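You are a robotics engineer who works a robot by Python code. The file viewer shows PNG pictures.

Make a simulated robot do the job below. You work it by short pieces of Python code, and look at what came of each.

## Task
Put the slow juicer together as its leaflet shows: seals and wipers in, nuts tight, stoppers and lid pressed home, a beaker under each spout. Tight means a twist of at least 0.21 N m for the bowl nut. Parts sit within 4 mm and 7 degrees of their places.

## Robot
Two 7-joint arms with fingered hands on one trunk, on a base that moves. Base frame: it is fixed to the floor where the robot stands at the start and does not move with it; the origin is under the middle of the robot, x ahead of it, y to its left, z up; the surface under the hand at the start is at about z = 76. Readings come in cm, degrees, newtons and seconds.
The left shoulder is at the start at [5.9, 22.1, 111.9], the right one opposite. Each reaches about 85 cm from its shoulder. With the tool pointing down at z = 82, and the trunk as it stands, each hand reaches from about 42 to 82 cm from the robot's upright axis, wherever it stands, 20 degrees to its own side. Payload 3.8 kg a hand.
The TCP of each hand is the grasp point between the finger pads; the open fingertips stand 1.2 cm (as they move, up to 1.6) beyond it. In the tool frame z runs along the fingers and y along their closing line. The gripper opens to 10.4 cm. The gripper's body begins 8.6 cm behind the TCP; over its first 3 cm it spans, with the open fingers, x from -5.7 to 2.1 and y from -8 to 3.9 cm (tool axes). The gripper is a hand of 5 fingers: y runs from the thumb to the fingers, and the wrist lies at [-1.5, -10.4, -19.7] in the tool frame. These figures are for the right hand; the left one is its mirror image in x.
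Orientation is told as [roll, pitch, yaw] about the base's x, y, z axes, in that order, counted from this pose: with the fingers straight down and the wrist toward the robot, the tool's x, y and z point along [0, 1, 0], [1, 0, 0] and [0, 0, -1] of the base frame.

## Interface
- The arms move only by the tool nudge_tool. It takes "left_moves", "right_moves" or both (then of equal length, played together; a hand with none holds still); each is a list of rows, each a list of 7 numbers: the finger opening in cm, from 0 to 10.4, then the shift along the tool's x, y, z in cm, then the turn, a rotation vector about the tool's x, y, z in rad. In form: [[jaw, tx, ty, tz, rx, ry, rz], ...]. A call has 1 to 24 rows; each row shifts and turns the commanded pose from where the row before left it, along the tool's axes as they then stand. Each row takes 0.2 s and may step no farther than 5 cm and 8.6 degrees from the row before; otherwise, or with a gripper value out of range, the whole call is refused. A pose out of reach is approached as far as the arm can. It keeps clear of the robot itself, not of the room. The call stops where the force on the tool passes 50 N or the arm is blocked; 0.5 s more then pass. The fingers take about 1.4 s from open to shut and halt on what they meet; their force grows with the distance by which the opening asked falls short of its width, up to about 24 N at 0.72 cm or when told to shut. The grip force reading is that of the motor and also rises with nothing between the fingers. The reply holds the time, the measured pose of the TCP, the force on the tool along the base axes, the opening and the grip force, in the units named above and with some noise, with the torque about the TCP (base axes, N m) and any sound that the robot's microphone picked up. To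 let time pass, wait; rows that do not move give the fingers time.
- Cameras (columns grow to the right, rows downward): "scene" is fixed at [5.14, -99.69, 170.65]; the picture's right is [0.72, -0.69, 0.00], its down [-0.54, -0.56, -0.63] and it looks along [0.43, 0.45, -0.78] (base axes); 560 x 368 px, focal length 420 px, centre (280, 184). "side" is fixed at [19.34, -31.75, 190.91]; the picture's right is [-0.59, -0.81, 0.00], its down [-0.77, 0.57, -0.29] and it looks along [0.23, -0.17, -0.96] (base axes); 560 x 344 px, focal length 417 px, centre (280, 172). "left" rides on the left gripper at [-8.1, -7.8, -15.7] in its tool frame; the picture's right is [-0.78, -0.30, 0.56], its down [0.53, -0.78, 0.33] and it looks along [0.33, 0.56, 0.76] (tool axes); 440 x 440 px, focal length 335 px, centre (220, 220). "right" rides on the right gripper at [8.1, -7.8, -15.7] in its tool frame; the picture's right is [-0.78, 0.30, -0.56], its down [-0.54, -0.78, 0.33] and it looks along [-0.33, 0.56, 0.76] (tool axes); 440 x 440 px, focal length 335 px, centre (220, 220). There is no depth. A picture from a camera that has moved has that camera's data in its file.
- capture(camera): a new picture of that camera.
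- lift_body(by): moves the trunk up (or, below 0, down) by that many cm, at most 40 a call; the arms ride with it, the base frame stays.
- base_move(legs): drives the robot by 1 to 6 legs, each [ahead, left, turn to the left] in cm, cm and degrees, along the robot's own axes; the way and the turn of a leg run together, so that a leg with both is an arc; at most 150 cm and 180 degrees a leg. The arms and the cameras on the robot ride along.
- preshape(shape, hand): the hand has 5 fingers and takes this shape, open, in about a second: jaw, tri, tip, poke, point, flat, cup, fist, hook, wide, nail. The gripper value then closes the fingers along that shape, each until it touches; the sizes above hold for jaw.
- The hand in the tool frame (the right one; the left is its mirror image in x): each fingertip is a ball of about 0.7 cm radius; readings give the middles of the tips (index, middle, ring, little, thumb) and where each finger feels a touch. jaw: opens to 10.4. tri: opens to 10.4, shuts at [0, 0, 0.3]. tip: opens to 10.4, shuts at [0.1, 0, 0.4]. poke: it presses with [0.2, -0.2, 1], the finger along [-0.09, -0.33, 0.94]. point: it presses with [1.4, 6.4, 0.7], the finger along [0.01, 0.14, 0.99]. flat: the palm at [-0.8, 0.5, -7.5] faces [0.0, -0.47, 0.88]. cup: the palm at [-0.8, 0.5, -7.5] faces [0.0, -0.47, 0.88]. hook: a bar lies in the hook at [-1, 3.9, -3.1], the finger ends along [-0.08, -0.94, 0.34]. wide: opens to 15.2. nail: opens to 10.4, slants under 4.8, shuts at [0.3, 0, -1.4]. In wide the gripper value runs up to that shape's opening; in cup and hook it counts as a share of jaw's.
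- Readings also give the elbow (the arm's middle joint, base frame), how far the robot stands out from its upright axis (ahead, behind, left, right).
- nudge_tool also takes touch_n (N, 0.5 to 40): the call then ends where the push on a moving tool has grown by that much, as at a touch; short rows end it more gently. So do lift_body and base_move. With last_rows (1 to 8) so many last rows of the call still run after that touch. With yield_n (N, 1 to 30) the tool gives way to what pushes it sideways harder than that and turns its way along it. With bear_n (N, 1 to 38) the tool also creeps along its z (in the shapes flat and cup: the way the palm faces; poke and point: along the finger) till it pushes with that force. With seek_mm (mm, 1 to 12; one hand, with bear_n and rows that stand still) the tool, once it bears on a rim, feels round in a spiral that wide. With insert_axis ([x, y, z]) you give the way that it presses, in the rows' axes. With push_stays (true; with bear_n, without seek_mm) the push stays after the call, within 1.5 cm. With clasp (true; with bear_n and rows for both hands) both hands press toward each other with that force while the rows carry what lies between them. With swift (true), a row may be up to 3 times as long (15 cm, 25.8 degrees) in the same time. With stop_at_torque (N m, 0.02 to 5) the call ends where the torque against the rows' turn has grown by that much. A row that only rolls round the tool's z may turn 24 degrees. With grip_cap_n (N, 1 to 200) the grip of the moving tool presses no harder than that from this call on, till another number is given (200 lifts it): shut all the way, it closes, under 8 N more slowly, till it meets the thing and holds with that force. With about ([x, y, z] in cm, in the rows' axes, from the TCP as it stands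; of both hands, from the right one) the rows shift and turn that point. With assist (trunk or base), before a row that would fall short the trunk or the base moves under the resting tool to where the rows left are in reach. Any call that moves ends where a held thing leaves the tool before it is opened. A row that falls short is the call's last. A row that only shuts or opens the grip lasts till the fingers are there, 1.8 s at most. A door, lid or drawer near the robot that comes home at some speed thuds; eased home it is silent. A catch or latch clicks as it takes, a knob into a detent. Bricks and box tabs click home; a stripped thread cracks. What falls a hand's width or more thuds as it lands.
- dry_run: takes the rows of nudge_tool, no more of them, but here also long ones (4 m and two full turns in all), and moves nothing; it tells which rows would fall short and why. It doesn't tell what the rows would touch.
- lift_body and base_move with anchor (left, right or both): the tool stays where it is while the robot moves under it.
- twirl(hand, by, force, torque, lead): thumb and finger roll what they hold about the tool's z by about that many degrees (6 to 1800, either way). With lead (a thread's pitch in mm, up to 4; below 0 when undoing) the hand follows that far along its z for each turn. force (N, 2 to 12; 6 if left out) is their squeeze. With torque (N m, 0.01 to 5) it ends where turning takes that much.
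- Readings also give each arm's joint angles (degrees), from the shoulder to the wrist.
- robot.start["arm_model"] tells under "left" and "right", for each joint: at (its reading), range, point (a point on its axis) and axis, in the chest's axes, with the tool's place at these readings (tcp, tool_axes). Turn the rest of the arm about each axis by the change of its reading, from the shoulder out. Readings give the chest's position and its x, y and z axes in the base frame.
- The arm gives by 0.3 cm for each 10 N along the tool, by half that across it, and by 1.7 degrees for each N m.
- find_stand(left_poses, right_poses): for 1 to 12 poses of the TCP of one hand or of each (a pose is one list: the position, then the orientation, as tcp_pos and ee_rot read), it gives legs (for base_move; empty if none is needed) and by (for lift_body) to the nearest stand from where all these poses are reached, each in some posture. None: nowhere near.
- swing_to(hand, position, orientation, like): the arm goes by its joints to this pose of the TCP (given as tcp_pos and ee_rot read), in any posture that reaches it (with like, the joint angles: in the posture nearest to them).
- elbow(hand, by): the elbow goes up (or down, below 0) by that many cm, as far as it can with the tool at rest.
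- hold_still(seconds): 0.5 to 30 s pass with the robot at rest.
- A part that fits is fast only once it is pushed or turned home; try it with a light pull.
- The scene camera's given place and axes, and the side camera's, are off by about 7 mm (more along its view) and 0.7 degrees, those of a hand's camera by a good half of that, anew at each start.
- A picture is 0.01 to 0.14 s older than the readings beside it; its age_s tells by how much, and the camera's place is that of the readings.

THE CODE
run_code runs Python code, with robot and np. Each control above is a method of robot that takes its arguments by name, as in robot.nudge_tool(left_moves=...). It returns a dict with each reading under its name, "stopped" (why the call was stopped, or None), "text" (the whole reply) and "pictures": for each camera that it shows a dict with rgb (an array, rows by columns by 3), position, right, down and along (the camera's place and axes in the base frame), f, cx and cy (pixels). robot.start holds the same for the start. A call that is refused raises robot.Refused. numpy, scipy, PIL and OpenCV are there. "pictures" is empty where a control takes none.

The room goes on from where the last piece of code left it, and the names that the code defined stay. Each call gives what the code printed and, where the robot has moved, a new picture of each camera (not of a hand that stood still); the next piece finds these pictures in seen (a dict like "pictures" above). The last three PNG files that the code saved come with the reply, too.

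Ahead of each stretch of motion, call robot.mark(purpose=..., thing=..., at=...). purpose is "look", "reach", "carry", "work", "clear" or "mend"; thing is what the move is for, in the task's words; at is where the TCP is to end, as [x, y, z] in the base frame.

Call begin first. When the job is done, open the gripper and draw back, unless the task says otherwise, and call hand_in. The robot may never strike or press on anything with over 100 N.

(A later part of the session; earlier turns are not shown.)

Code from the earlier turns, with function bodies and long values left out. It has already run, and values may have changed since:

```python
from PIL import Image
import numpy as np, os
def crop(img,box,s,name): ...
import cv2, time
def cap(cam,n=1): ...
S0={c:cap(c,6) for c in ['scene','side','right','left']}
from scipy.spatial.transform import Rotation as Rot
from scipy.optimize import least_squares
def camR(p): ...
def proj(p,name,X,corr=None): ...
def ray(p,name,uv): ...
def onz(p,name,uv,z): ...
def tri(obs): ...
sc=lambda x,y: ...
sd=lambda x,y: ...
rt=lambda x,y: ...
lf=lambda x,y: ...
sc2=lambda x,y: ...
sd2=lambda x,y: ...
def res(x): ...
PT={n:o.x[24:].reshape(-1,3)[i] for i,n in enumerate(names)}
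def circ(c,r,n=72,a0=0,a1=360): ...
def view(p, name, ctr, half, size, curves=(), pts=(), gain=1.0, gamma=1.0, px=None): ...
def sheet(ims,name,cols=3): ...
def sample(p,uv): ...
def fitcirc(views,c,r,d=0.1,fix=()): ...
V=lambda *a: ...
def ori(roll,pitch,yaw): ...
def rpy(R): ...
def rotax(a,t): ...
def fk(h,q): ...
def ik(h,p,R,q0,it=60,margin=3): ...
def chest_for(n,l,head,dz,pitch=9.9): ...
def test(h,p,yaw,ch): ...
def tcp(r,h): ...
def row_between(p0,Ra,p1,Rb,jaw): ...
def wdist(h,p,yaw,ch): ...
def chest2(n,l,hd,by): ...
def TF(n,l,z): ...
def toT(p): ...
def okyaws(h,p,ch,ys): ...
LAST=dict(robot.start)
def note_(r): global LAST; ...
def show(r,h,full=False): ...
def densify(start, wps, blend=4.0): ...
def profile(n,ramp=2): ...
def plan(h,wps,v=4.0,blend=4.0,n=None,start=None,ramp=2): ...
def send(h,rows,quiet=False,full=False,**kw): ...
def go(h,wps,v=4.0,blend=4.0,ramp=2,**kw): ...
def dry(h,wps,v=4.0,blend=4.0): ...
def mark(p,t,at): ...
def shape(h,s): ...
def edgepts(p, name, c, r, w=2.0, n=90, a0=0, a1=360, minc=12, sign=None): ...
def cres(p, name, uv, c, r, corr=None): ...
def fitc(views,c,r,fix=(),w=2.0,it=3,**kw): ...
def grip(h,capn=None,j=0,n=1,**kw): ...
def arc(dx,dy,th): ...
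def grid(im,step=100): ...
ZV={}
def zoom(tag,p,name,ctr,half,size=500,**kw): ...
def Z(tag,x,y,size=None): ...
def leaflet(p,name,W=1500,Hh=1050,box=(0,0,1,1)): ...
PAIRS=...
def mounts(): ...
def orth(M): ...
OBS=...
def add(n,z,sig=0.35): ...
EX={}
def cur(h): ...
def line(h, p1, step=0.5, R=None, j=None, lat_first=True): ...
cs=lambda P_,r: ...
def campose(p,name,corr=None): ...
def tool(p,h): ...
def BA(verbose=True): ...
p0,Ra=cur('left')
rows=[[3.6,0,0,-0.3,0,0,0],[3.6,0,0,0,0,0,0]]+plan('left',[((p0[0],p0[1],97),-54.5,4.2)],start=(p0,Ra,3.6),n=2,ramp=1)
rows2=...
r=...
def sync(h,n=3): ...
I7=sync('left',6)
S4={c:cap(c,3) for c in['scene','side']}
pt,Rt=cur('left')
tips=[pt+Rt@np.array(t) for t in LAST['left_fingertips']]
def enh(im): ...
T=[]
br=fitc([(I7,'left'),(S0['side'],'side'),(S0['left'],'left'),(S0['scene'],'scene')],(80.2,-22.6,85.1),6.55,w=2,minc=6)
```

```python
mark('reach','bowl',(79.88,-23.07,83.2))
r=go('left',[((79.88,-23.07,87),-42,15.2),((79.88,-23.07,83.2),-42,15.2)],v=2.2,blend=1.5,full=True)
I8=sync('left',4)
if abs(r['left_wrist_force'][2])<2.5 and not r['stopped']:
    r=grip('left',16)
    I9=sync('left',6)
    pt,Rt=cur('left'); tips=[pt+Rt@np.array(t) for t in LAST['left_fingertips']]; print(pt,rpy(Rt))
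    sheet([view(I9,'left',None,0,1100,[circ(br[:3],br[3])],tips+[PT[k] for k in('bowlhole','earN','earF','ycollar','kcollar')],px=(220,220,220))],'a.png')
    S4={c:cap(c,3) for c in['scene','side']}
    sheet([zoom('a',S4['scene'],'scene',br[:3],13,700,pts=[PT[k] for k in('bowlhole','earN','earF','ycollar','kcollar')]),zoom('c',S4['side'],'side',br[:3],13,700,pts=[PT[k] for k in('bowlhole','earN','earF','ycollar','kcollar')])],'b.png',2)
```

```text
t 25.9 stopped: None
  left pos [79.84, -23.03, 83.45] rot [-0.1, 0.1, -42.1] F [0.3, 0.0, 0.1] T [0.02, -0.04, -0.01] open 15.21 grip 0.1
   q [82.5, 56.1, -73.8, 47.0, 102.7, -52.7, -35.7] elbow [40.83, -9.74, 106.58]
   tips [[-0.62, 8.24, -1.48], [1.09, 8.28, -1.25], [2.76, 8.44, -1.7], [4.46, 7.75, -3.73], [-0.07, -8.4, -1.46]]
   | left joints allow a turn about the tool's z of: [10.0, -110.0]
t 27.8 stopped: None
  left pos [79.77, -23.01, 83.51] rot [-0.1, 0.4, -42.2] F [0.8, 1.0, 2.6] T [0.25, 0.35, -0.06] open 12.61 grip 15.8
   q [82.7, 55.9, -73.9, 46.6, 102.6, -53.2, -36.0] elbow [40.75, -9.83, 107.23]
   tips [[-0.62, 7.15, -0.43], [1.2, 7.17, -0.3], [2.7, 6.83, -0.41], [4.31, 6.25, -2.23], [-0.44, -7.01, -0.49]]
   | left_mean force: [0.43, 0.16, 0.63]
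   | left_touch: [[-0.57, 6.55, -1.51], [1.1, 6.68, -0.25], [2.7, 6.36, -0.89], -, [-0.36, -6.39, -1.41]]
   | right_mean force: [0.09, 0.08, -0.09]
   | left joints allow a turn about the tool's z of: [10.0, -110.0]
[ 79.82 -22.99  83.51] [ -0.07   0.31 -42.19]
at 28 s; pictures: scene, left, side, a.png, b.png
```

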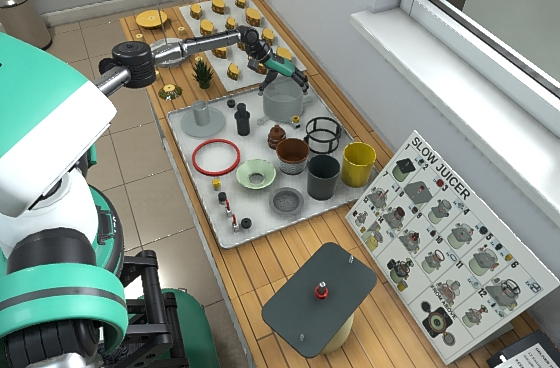

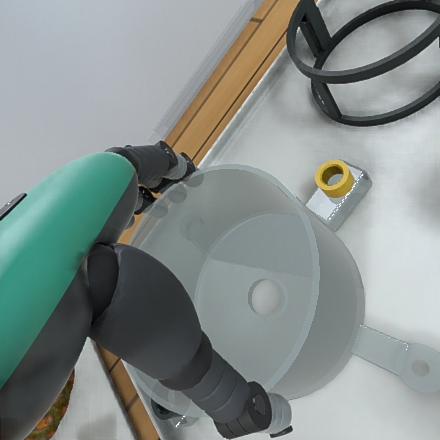

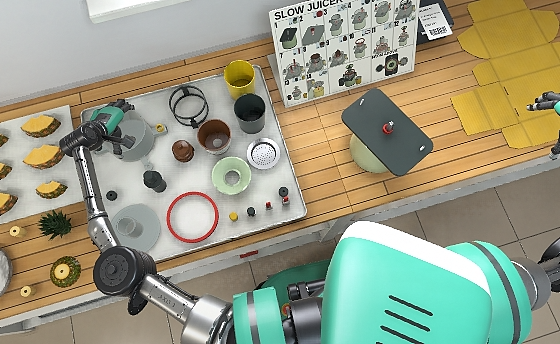

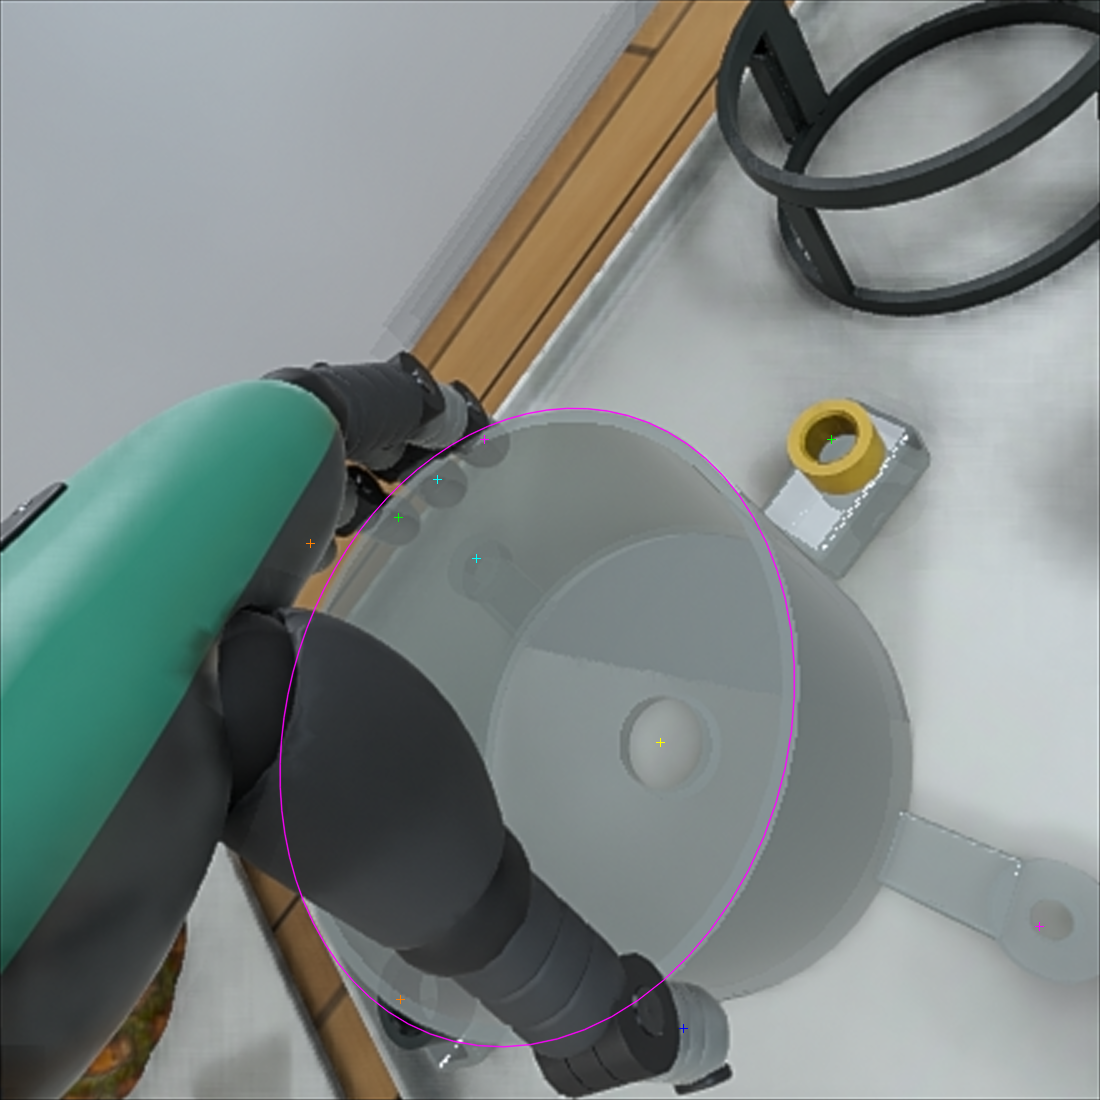

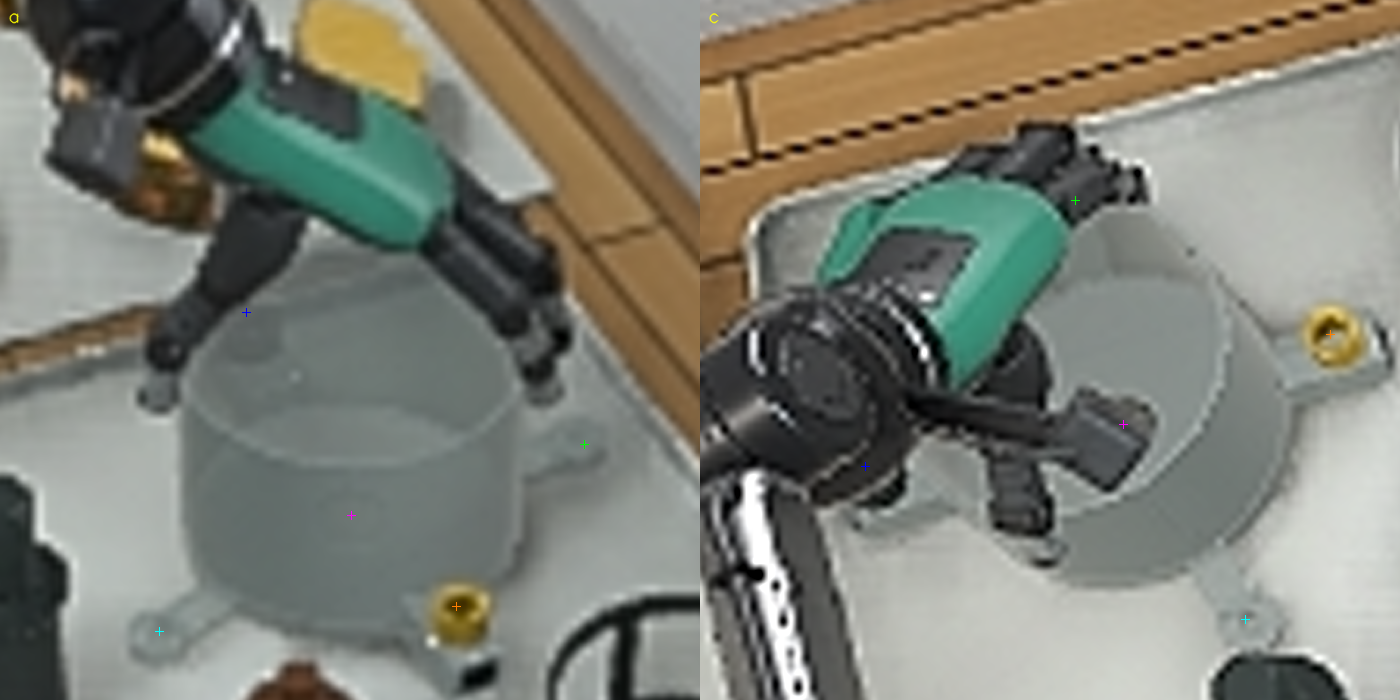

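```python
mark('carry','bowl',(36.1,-79.6,96.9))
r=go('left',[((79.8,-23.0,91),-42)],v=1.8,full=True)
I10=sync('left',6); S5={c:cap(c,3) for c in['scene','side']}
p9,R9=tool(I9,'left'); pt,Rt=cur('left'); print(pt,rpy(Rt))
BK=['bowlhole','earN','earF','ycollar','kcollar']
mv=lambda X:pt+(np.asarray(X)-p9)@R9@Rt.T
sheet([view(I10,'left',None,0,1100,[mv(circ(br[:3],br[3]))],[mv(PT[k]) for k in BK],px=(220,220,220))],'a.png')
sheet([zoom('a',S5['scene'],'scene',mv(br[:3]),13,700,pts=[mv(PT[k]) for k in BK]),zoom('c',S5['side'],'side',mv(br[:3]),13,700,pts=[mv(PT[k]) for k in BK])],'b.png',2)
```

```text
t 29.7 stopped: None
  left pos [79.67, -22.91, 90.82] rot [-0.2, -0.5, -42.0] F [0.9, 0.5, -4.3] T [-0.04, 0.03, -0.02] open 12.81 grip 15.8
   q [91.0, 59.5, -75.4, 51.9, 100.5, -59.2, -30.7] elbow [40.29, -8.31, 109.72]
   tips [[-0.72, 7.05, -0.38], [1.11, 6.97, -0.18], [2.81, 6.69, -0.43], [4.31, 6.25, -2.23], [-0.06, -7.27, -0.68]]
   | left_touch: [[-0.58, 6.35, -1.39], [1.09, 6.49, -0.21], [2.63, 6.27, -0.74], -, [-0.05, -6.61, -1.41]]
   | left joints allow a turn about the tool's z of: [20.0, -120.0]
[ 79.73 -22.94  90.81] [ -0.06  -0.5  -42.02]
at 30 s; pictures: scene, left, side, a.png, b.png
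```

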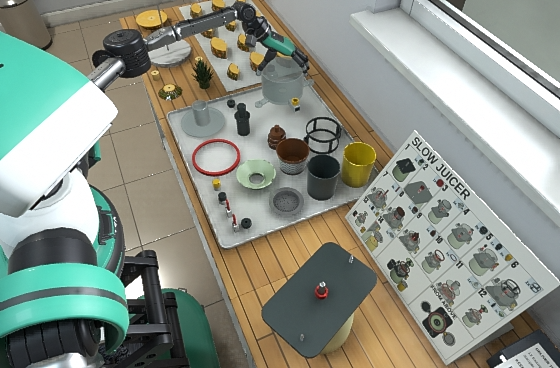

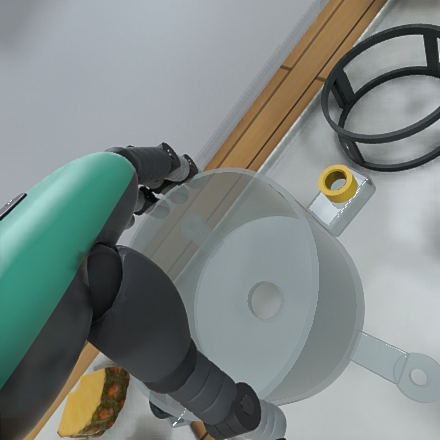

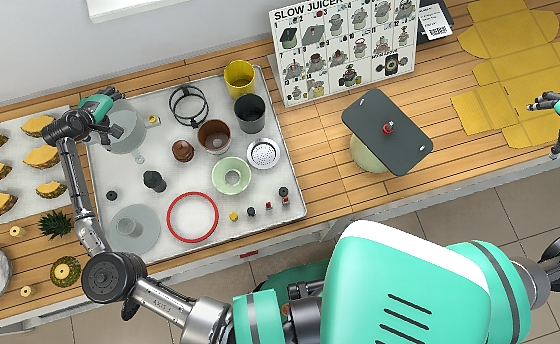

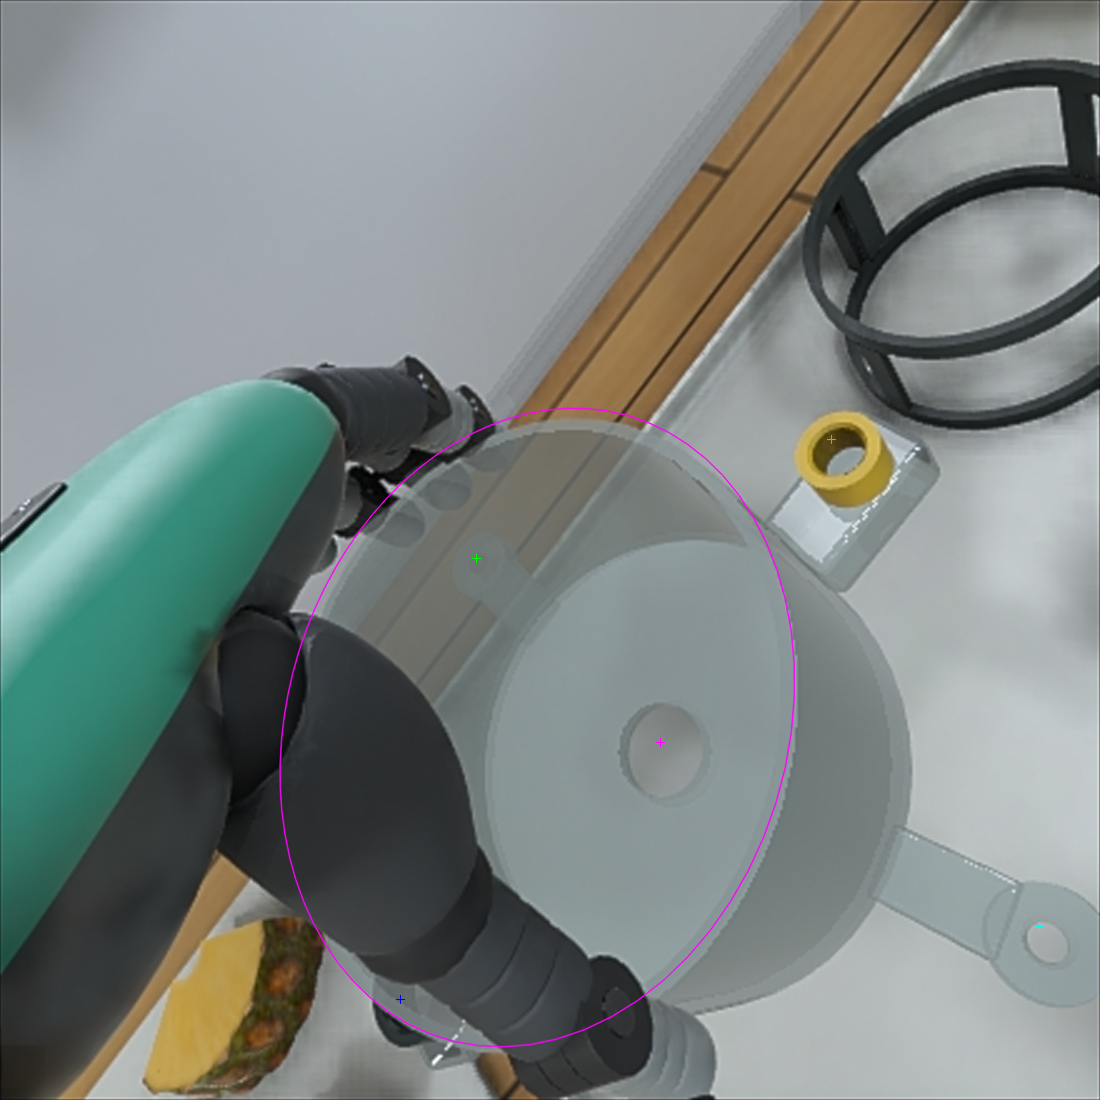

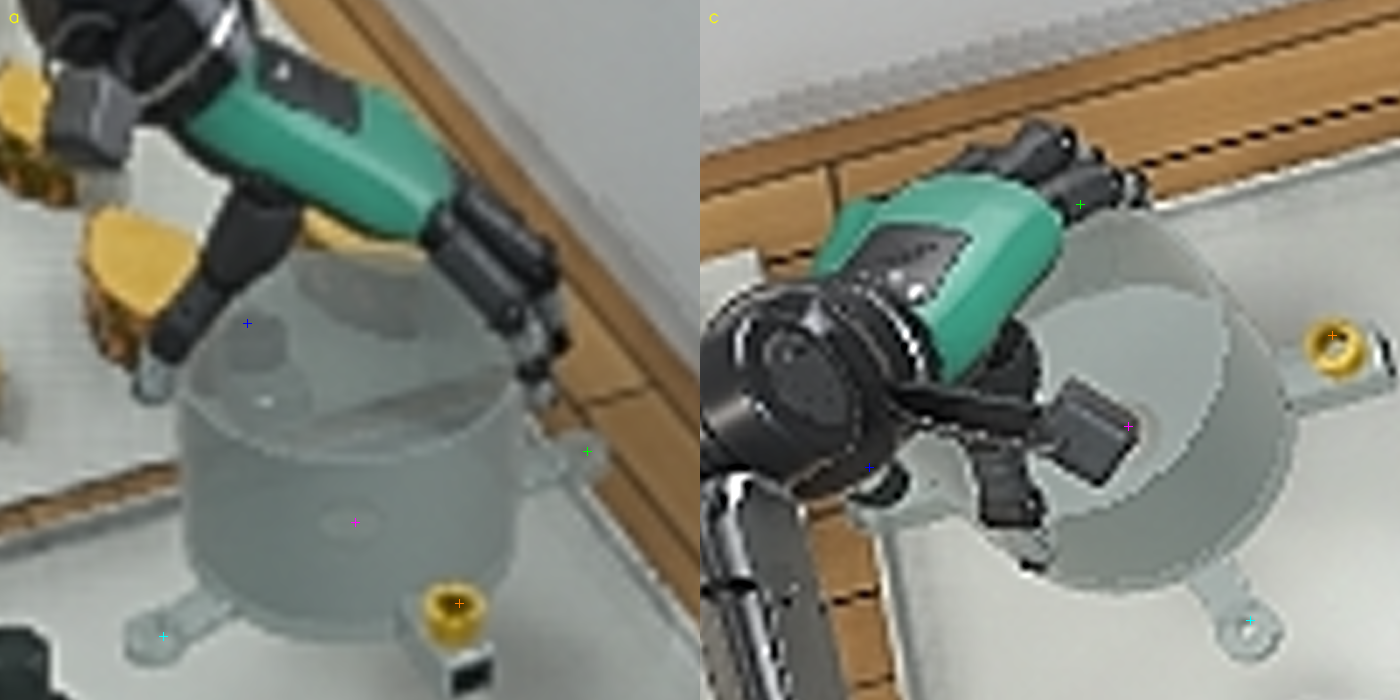

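```python
def tiles(spec,name,half=2.2,size=400,cols=4,e=True):
    T=[]
    for i,(p,c,X) in enumerate(spec):
        im=view(p,c,X,half,size); tag=chr(97+i); ZV[tag]=(p,c,*view.last)
        if e: im=enh(im)
        cv2.drawMarker(im,(size//2,size//2),(255,0,255),0,7,1); cv2.putText(im,tag,(8,22),0,0.6,(255,255,0),1,cv2.LINE_AA); T.append(im)
    sheet(T,name,cols)
tiles([(I10,'left',mv(PT[k])) for k in BK[:4]]+[(S5['scene'],'scene',mv(PT[k])) for k in BK[:4]]+[(S5['side'],'side',mv(PT[k])) for k in ['earN','ycollar']]+[(I8,'left',PT[k]) for k in['earN','ycollar']],'a.png')
```

```text
at 30 s; pictures: a.png
```

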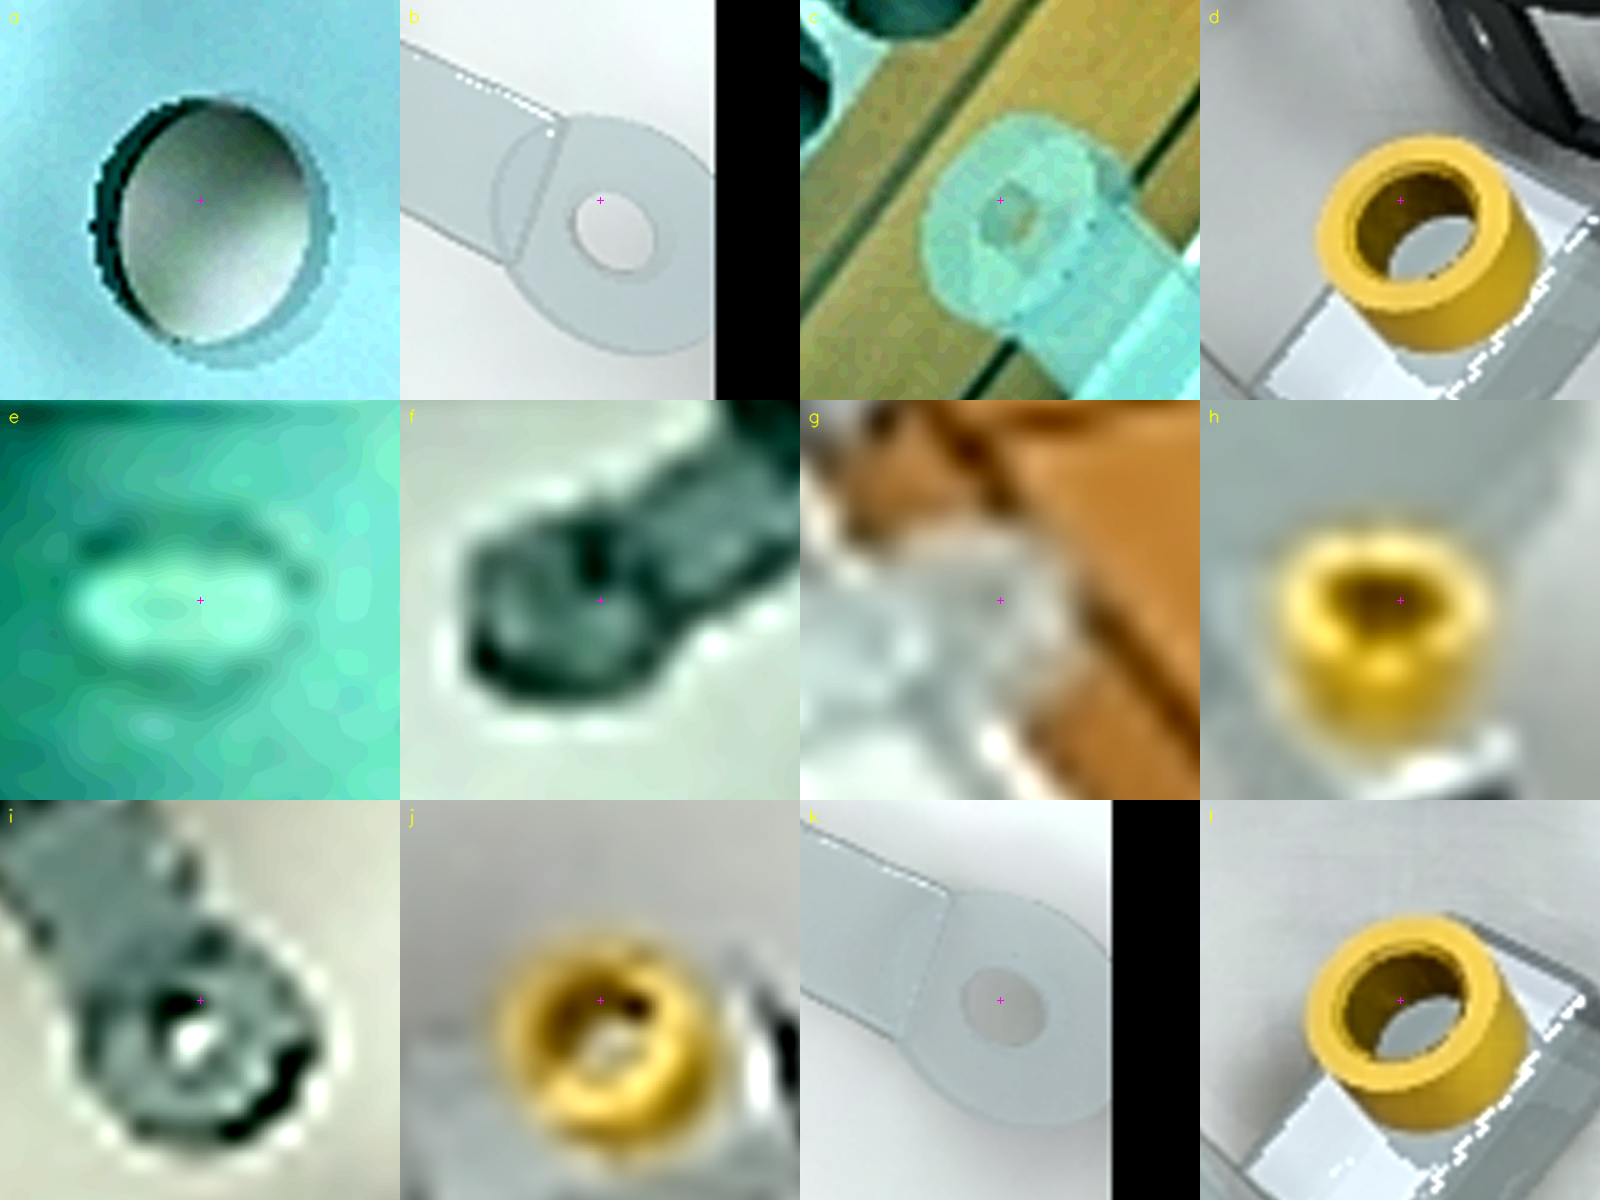

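```python
add('earN',Z('k',204,207),0.3); add('ycollar',Z('l',205,203),0.25)
BA(verbose=['bowlhole','earN','earF','ycollar','shaft','studF','studN'])
BM={k:PT[k]-PT['bowlhole'] for k in BK}
def posefit(model,obs,x0,R0_=np.eye(3),tilt_sig=2.0):
    def f(x):
        R=Rot.from_rotvec(np.radians(x[3:])).as_matrix()@R0_
        return np.r_[np.concatenate([(proj(z[0],z[1],x[:3]+R@model[k])-z[2])/s for k,z,s in obs]),x[3:5]/tilt_sig]
    o=least_squares(f,np.r_[x0,0,0,0],loss='soft_l1'); sd_=np.sqrt(np.diag(np.linalg.inv(o.jac.T@o.jac)))
    print('pose',o.x,'+-',sd_,'res',o.fun); return o.x[:3],Rot.from_rotvec(np.radians(o.x[3:])).as_matrix()@R0_
ob=[('bowlhole',Z('a',214,223),.35),('earN',Z('b',215,231),.3),('earF',Z('c',205,215),.5),('ycollar',Z('d',215,222),.3),('bowlhole',Z('e',181,207),.4),('earN',Z('f',170,200),.6),('ycollar',Z('h',184,203),.3),('earN',Z('i',190,238),.4),('ycollar',Z('j',200,230),.3)]
bp,bR=posefit(BM,ob,mv(PT['bowlhole']))
pt,Rt=tool(I10,'left'); B_in=(Rt.T@(bp-pt),Rt.T@bR); print(B_in[0])
def tcp_for(inh,p,R): 
    Rt=R@inh[1].T; return np.array(p)-Rt@inh[0],Rt
Rz=lambda a:Rot.from_euler('z',a,degrees=True).as_matrix()
sh=PT['shaft']; tp,tR=tcp_for(B_in,(sh[0],sh[1],96.2),Rz(23.2)); print(tp,rpy(tR))
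wp=[((79.0,-24,102),-42),((50,-58,105),-27),(tp+[0,0,2.5],tR),(tp,tR)]
d=dry('left',wp,v=4.2,blend=7)
```

```text
scene [-0.03 -0.13  0.64 -0.04 -0.14 -0.05] +- [0.31 0.32 0.38 0.16 0.18 0.2 ]
side [ 0.09  0.01 -0.8   0.02  0.03  0.08] +- [0.41 0.41 0.3  0.21 0.2  0.1 ]
right [ 0.03  0.12 -0.63 -0.17  0.08  0.01] +- [0.2  0.17 0.22 0.16 0.2  0.1 ]
left [ 0.07  0.29  0.27 -0.24 -0.31  0.07] +- [0.13 0.1  0.22 0.15 0.14 0.1 ]
ycollar [ 77.34 -31.18  79.94] [0.13 0.07 0.25] [('sc', [0.0, 0.0]), ('si', [-0.5, 0.2]), ('ri', [0.1, 0.1]), ('le', [-0.2, -0.1]), ('le', [0.0, 0.1]), ('ri', [0.2, 0.1]), ('le', [0.1, -0.0]), ('le', [-0.1, 0.0])]
bowlhole [ 80.36 -22.53  77.08] [0.16 0.07 0.29] [('sc', [-0.2, 0.1]), ('si', [0.3, 0.0]), ('le', [-0.1, -0.1]), ('le', [0.1, 0.2]), ('ri', [-0.1, -0.2])]
earN [ 70.54 -22.21  77.09] [0.13 0.07 0.27] [('sc', [0.1, -0.1]), ('si', [-0.4, 0.3]), ('le', [-0.1, 0.2]), ('le', [-0.1, -0.1]), ('ri', [-0.0, 0.2]), ('le', [0.1, -0.1])]
earF [ 89.97 -25.89  77.02] [0.24 0.09 0.35] [('sc', [0.2, -0.2]), ('le', [-0.0, -0.0]), ('le', [0.1, 0.1])]
shaft [ 36.12 -79.13  94.51] [0.12 0.07 0.24] [('sc', [-0.0, 0.3]), ('si', [0.5, 0.5]), ('le', [-0.1, -0.0]), ('sc', [0.0, 0.1]), ('le', [0.1, 0.1]), ('ri', [0.2, -0.1])]
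studF [ 46.11 -78.52  92.22] [0.18 0.11 0.34] [('sc', [-0.0, 0.0]), ('si', [-0.0, -0.0])]
studN [ 26.94 -82.77  92.25] [0.13 0.09 0.29] [('le', [0.0, 0.0]), ('le', [-0.0, -0.0]), ('sc', [0.2, -0.1]), ('si', [0.1, 0.0])]
pose [ 80.16 -22.38  84.3   -1.28  -0.97  -0.11] +- [0.01 0.02 0.05 0.53 0.31 0.12] res [-0.65  0.41 -0.1  -0.27  0.63  0.17  0.53 -0.05 -0.27 -0.07  0.31  0.43 -1.65 -0.41  0.48 -1.09 -0.73 -0.48 -0.64 -0.48]
[ 0.71 -0.11  6.51]
[ 36.11 -79.9  102.7 ] [  0.25   1.07 -18.71]
23 rows: every row is in reach
at 30 s; pictures: scene, side
```

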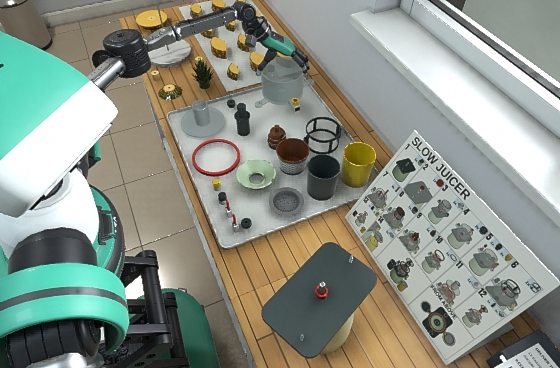

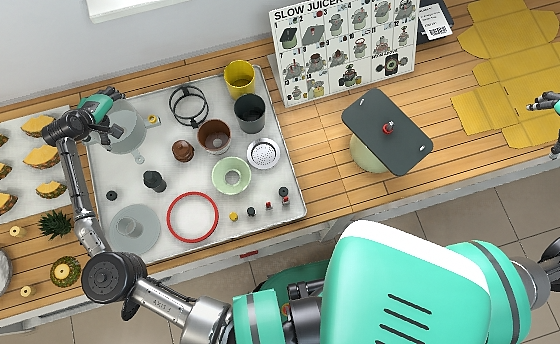

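```python
r=go('left',wp,v=4.2,blend=7,full=True)
I11=sync('left',6); S6={c:cap(c,3) for c in['scene','side']}
pt,Rt=cur('left'); print(pt,rpy(Rt)); bp,bR=pt+Rt@B_in[0],Rt@B_in[1]; W={k:bp+bR@BM[k] for k in BK}
sheet([view(I11,'left',None,0,1100,[],[W[k] for k in BK]+[PT['shaft'],PT['studN'],PT['studF']],px=(220,220,220))],'b.png')
tiles([(I11,'left',W[k]) for k in BK[:4]]+[(S6['scene'],'scene',W[k]) for k in BK[:4]]+[(S6['side'],'side',W[k]) for k in ['earN','earF']]+[(I11,'left',PT[k]) for k in['studN','studF']],'a.png')
```

```text
t 35.2 stopped: None
  left pos [36.17, -80.22, 102.79] rot [0.1, 1.0, -18.8] F [0.1, 0.5, -3.9] T [-0.02, 0.0, 0.01] open 12.79 grip 16.4
   q [117.1, -15.9, -88.2, 66.7, 70.1, -92.5, 86.8] elbow [34.26, -43.46, 120.1]
   tips [[-0.56, 6.7, -0.47], [1.1, 6.9, -0.08], [2.7, 6.58, -0.33], [4.31, 6.25, -2.23], [-0.2, -7.33, -0.69]]
   | left_touch: [[-0.6, 6.33, -1.43], [1.02, 6.54, -0.08], [2.59, 6.18, -0.76], -, [-0.08, -6.64, -1.31]]
   | left joints allow a turn about the tool's z of: [120.0, -10.0]
[ 36.23 -80.25 102.84] [  0.22   1.06 -18.75]
at 35 s; pictures: scene, left, side, b.png, a.png
```

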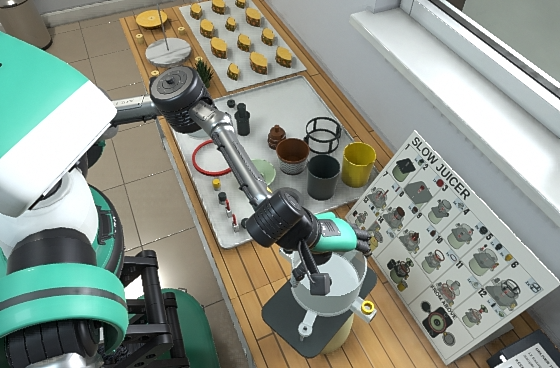

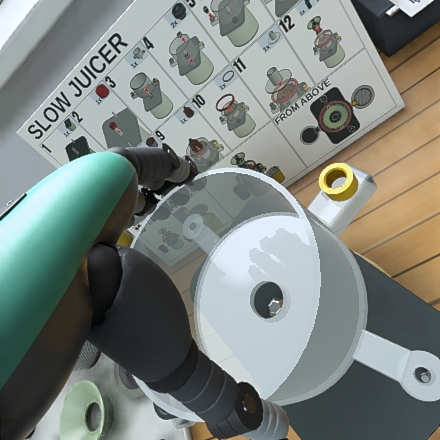

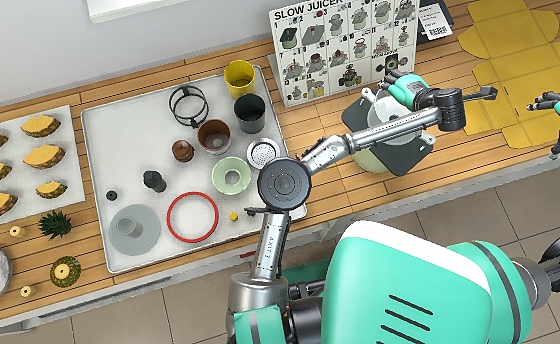

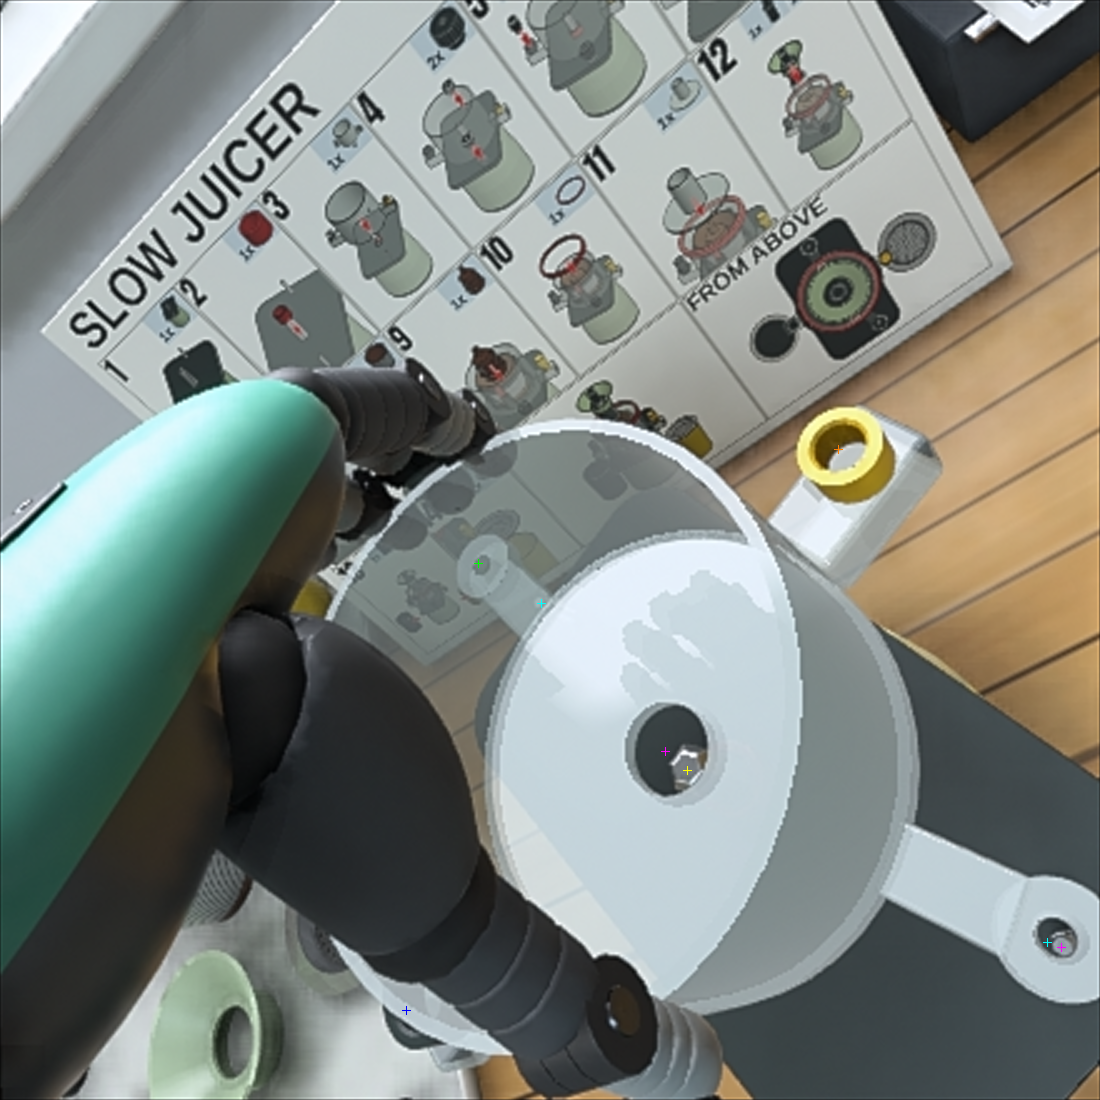

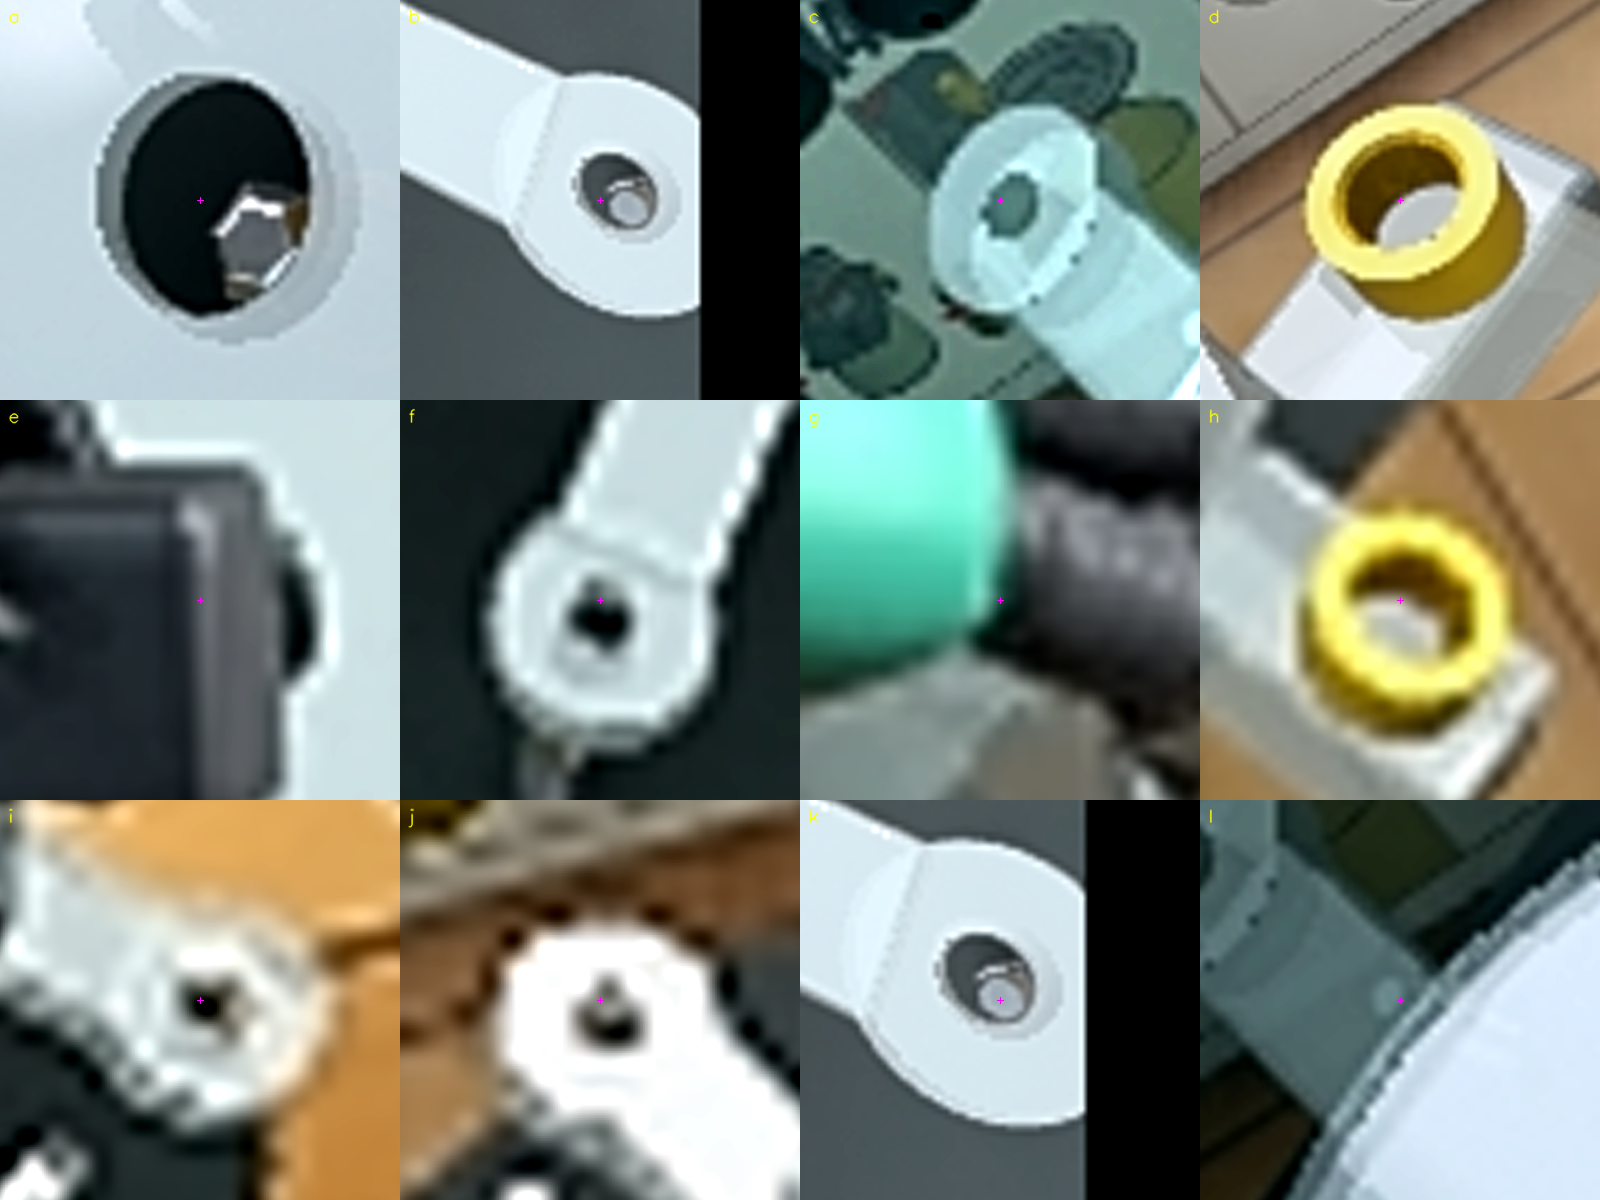

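```python
add('studN',Z('k',199,196),0.25); add('studF',Z('l',189,195),0.35); add('shaft',Z('a',255,240),0.35)
BA(verbose=['shaft','studF','studN'])
ob=[('bowlhole',Z('a',216,197),.3),('earN',Z('b',218,190),.3),('earF',Z('c',210,203),.35),('ycollar',Z('d',202,191),.3),('earN',Z('f',201,214),.4),('ycollar',Z('h',208,203),.3),('earN',Z('i',207,203),.4),('earF',Z('j',208,214),.4)]
bp2,bR2=posefit(BM,ob,bp,Rz(23.2))
pt,Rt=tool(I11,'left'); B_in=(Rt.T@(bp2-pt),Rt.T@bR2); print(B_in[0],pt)
for k,s in[('bowlhole','shaft'),('earN','studN'),('earF','studF')]: print(k,bp2+bR2@BM[k],PT[s],(PT[s]-bp2-bR2@BM[k]))
def f(x): return np.concatenate([(np.r_[x[:2],0]+Rz(x[2])@BM[k]-PT[s])[:2] for k,s in[('bowlhole','shaft'),('earN','studN'),('earF','studF')]])
o=least_squares(f,[36,-79,23]); print(o.x,o.fun)
```

```text
scene [-0.02 -0.16  0.67 -0.05 -0.13 -0.1 ] +- [0.3  0.31 0.37 0.16 0.17 0.19]
side [ 0.05  0.01 -0.77  0.03  0.04  0.05] +- [0.41 0.41 0.29 0.21 0.19 0.1 ]
right [ 0.02  0.12 -0.54 -0.13  0.06 -0.  ] +- [0.19 0.17 0.21 0.16 0.2  0.09]
left [ 0.06  0.3   0.3  -0.23 -0.3   0.07] +- [0.13 0.1  0.21 0.15 0.13 0.1 ]
shaft [ 36.21 -79.13  94.42] [0.09 0.06 0.22] [('sc', [0.1, 0.3]), ('si', [0.4, 0.4]), ('le', [-0.1, -0.0]), ('sc', [0.1, 0.1]), ('le', [0.0, 0.1]), ('ri', [0.2, -0.2]), ('le', [0.1, 0.2])]
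studF [ 46.15 -78.48  92.3 ] [0.16 0.08 0.29] [('sc', [-0.2, -0.3]), ('si', [0.0, -0.1]), ('le', [0.1, -0.0])]
studN [ 26.97 -82.77  92.24] [0.1  0.06 0.23] [('le', [0.0, 0.0]), ('le', [0.0, -0.0]), ('sc', [0.0, -0.0]), ('si', [0.1, 0.1]), ('le', [-0.0, -0.0])]
pose [ 36.16 -79.58  96.2   -1.12  -0.07   0.45] +- [0.01 0.01 0.04 0.38 0.3  0.09] res [-0.37 -0.07 -0.12 -0.05  0.17  0.01 -0.04  0.05  0.53  0.95 -1.7   0.41  1.13 -0.36 -0.   -0.1  -0.56 -0.04]
[ 0.59 -0.13  6.61] [ 36.2  -80.24 102.81]
bowlhole [ 36.16 -79.58  96.2 ] [ 36.21 -79.13  94.42] [ 0.05  0.45 -1.78]
earN [ 27.04 -83.23  96.28] [ 26.97 -82.77  92.24] [-0.07  0.46 -4.04]
earF [ 46.31 -78.8   96.15] [ 46.15 -78.48  92.3 ] [-0.16  0.32 -3.85]
[ 36.11 -79.17  23.26] [-0.11 -0.04 -0.01  0.01  0.11  0.02]
at 35 s; pictures: none, as the robot has not moved
```

```python
tp,tR=tcp_for(B_in,(36.15,-79.15,90.0),Rz(23.25)); print(tp,rpy(tR))
r=send('left',line('left',tp,0.5,R=tR),touch_n=6,full=True)
I12=sync('left',4); S7={c:cap(c,3) for c in['scene','side']}
pt,Rt=cur('left'); bp,bR=pt+Rt@B_in[0],Rt@B_in[1]; W={k:bp+bR@BM[k] for k in BK}; print(pt,rpy(Rt),bp)
tiles([(I12,'left',W[k]) for k in BK[:4]]+[(S7['scene'],'scene',W[k]) for k in ['earN','ycollar']]+[(S7['side'],'side',W[k]) for k in ['earN','earF']],'a.png')
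```

```text
[ 36.19 -79.94  96.59] [  1.26   1.49 -19.13]
t 38.4 stopped: stopped in row 13 (left hand): the force on the tool changed by as much as was asked; the commanded pose now lies on the row's line, as far along as the tool got
  left pos [36.21, -79.67, 97.34] rot [1.4, 1.2, -18.8] F [-0.2, -1.0, -1.9] T [-0.03, -0.12, -0.06] open 12.78 grip 16.0
   q [113.3, -15.2, -92.8, 70.3, 68.2, -90.1, 90.6] elbow [34.91, -43.71, 117.37]
   tips [[-0.77, 6.84, -0.37], [0.97, 6.91, -0.1], [2.7, 6.58, -0.33], [4.31, 6.25, -2.23], [-0.06, -7.36, -0.71]]
   | left_touch: [[-0.61, 6.26, -1.39], [1.04, 6.46, -0.14], [2.66, 6.17, -0.65], -, [0.04, -6.61, -1.24]]
   | left joints allow a turn about the tool's z of: [130.0, -10.0]
   | stopped in row 13 (left hand): the force on the tool changed by as much as was asked; the commanded pose now lies on the row's line, as far along as the tool got
[ 36.19 -79.76  97.24] [  1.35   1.34 -18.84] [ 36.16 -78.97  90.65]
at 38 s; pictures: scene, left, side, a.png
```

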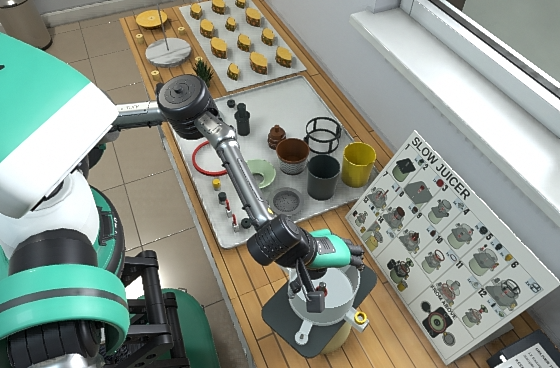

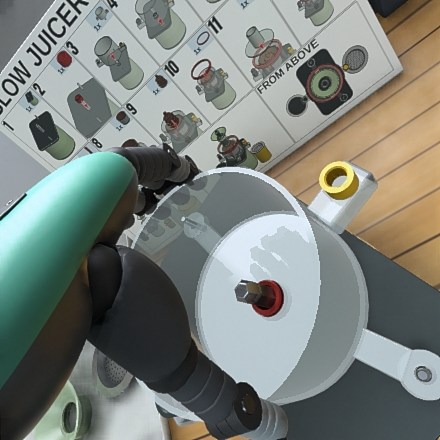

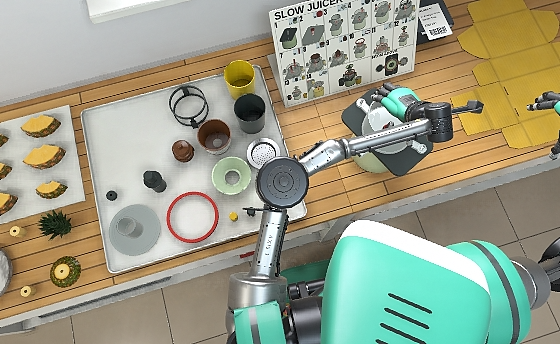

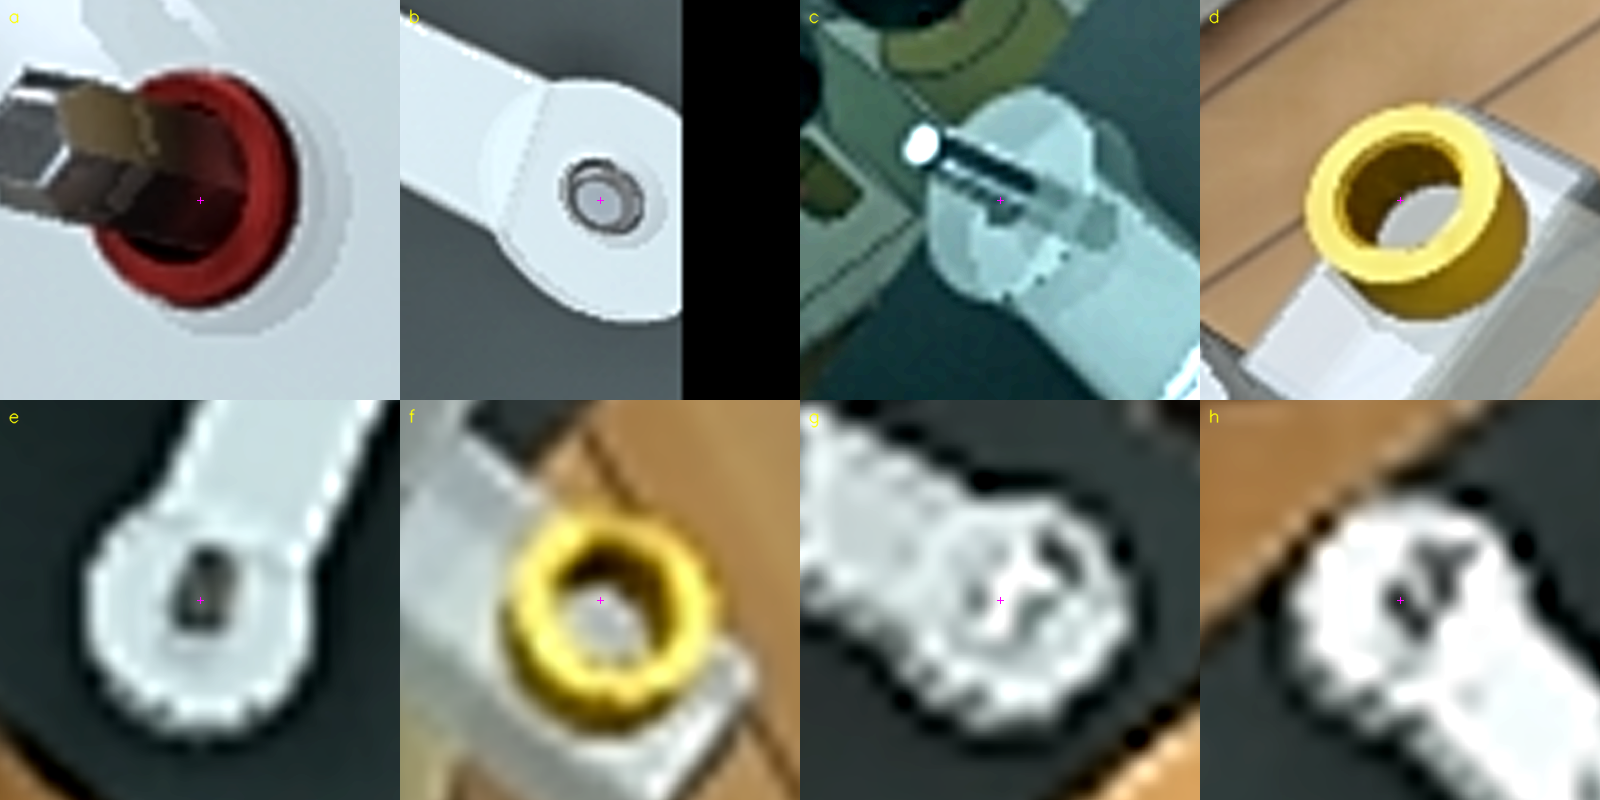

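```python
cv=lambda k:[circ(PT[k],1.45),circ(PT[k],0.33)]
sheet([zoom('a',S0['right'],'right',PT['nutB']-[0,0,1],3,curves=cv('nutB'),gamma=0.6),zoom('b',S0['left'],'left',PT['nutA']-[0,0,1],3,curves=cv('nutA'),gamma=0.6),zoom('c',S0['scene'],'scene',PT['nutA']-[0,0,1],3,curves=cv('nutA'),gamma=0.6),
zoom('d',S5['scene'],'scene',PT['nutB']-[0,0,1],3,curves=cv('nutB'),gamma=0.6),zoom('e',S7['scene'],'scene',PT['nutA']-[0,0,1],3,curves=cv('nutA'),gamma=0.6),zoom('f',S7['side'],'side',PT['nutA']-[0,0,1],3,curves=cv('nutA'),gamma=0.6)],'a.png')
Image.fromarray(leaflet(I12,'left',1500,1050)).save('b.png')
print(PT['nutA'],PT['nutB'],PT['wip1'],PT['wip2'],PT['ystop'],PT['kstop'],PT['pusher'],PT['chute'])
```

```text
[68.72 -9.73 78.62] [ 41.23 -49.13  78.43] [ 40.16 -43.18  82.91] [ 38.52 -47.95  82.87] [ 43.53 -33.87  79.3 ] [ 41.92 -38.51  79.33] [ 63.72 -22.02  87.53] [56.77 -9.98 84.19]
at 38 s; pictures: a.png, b.png
```

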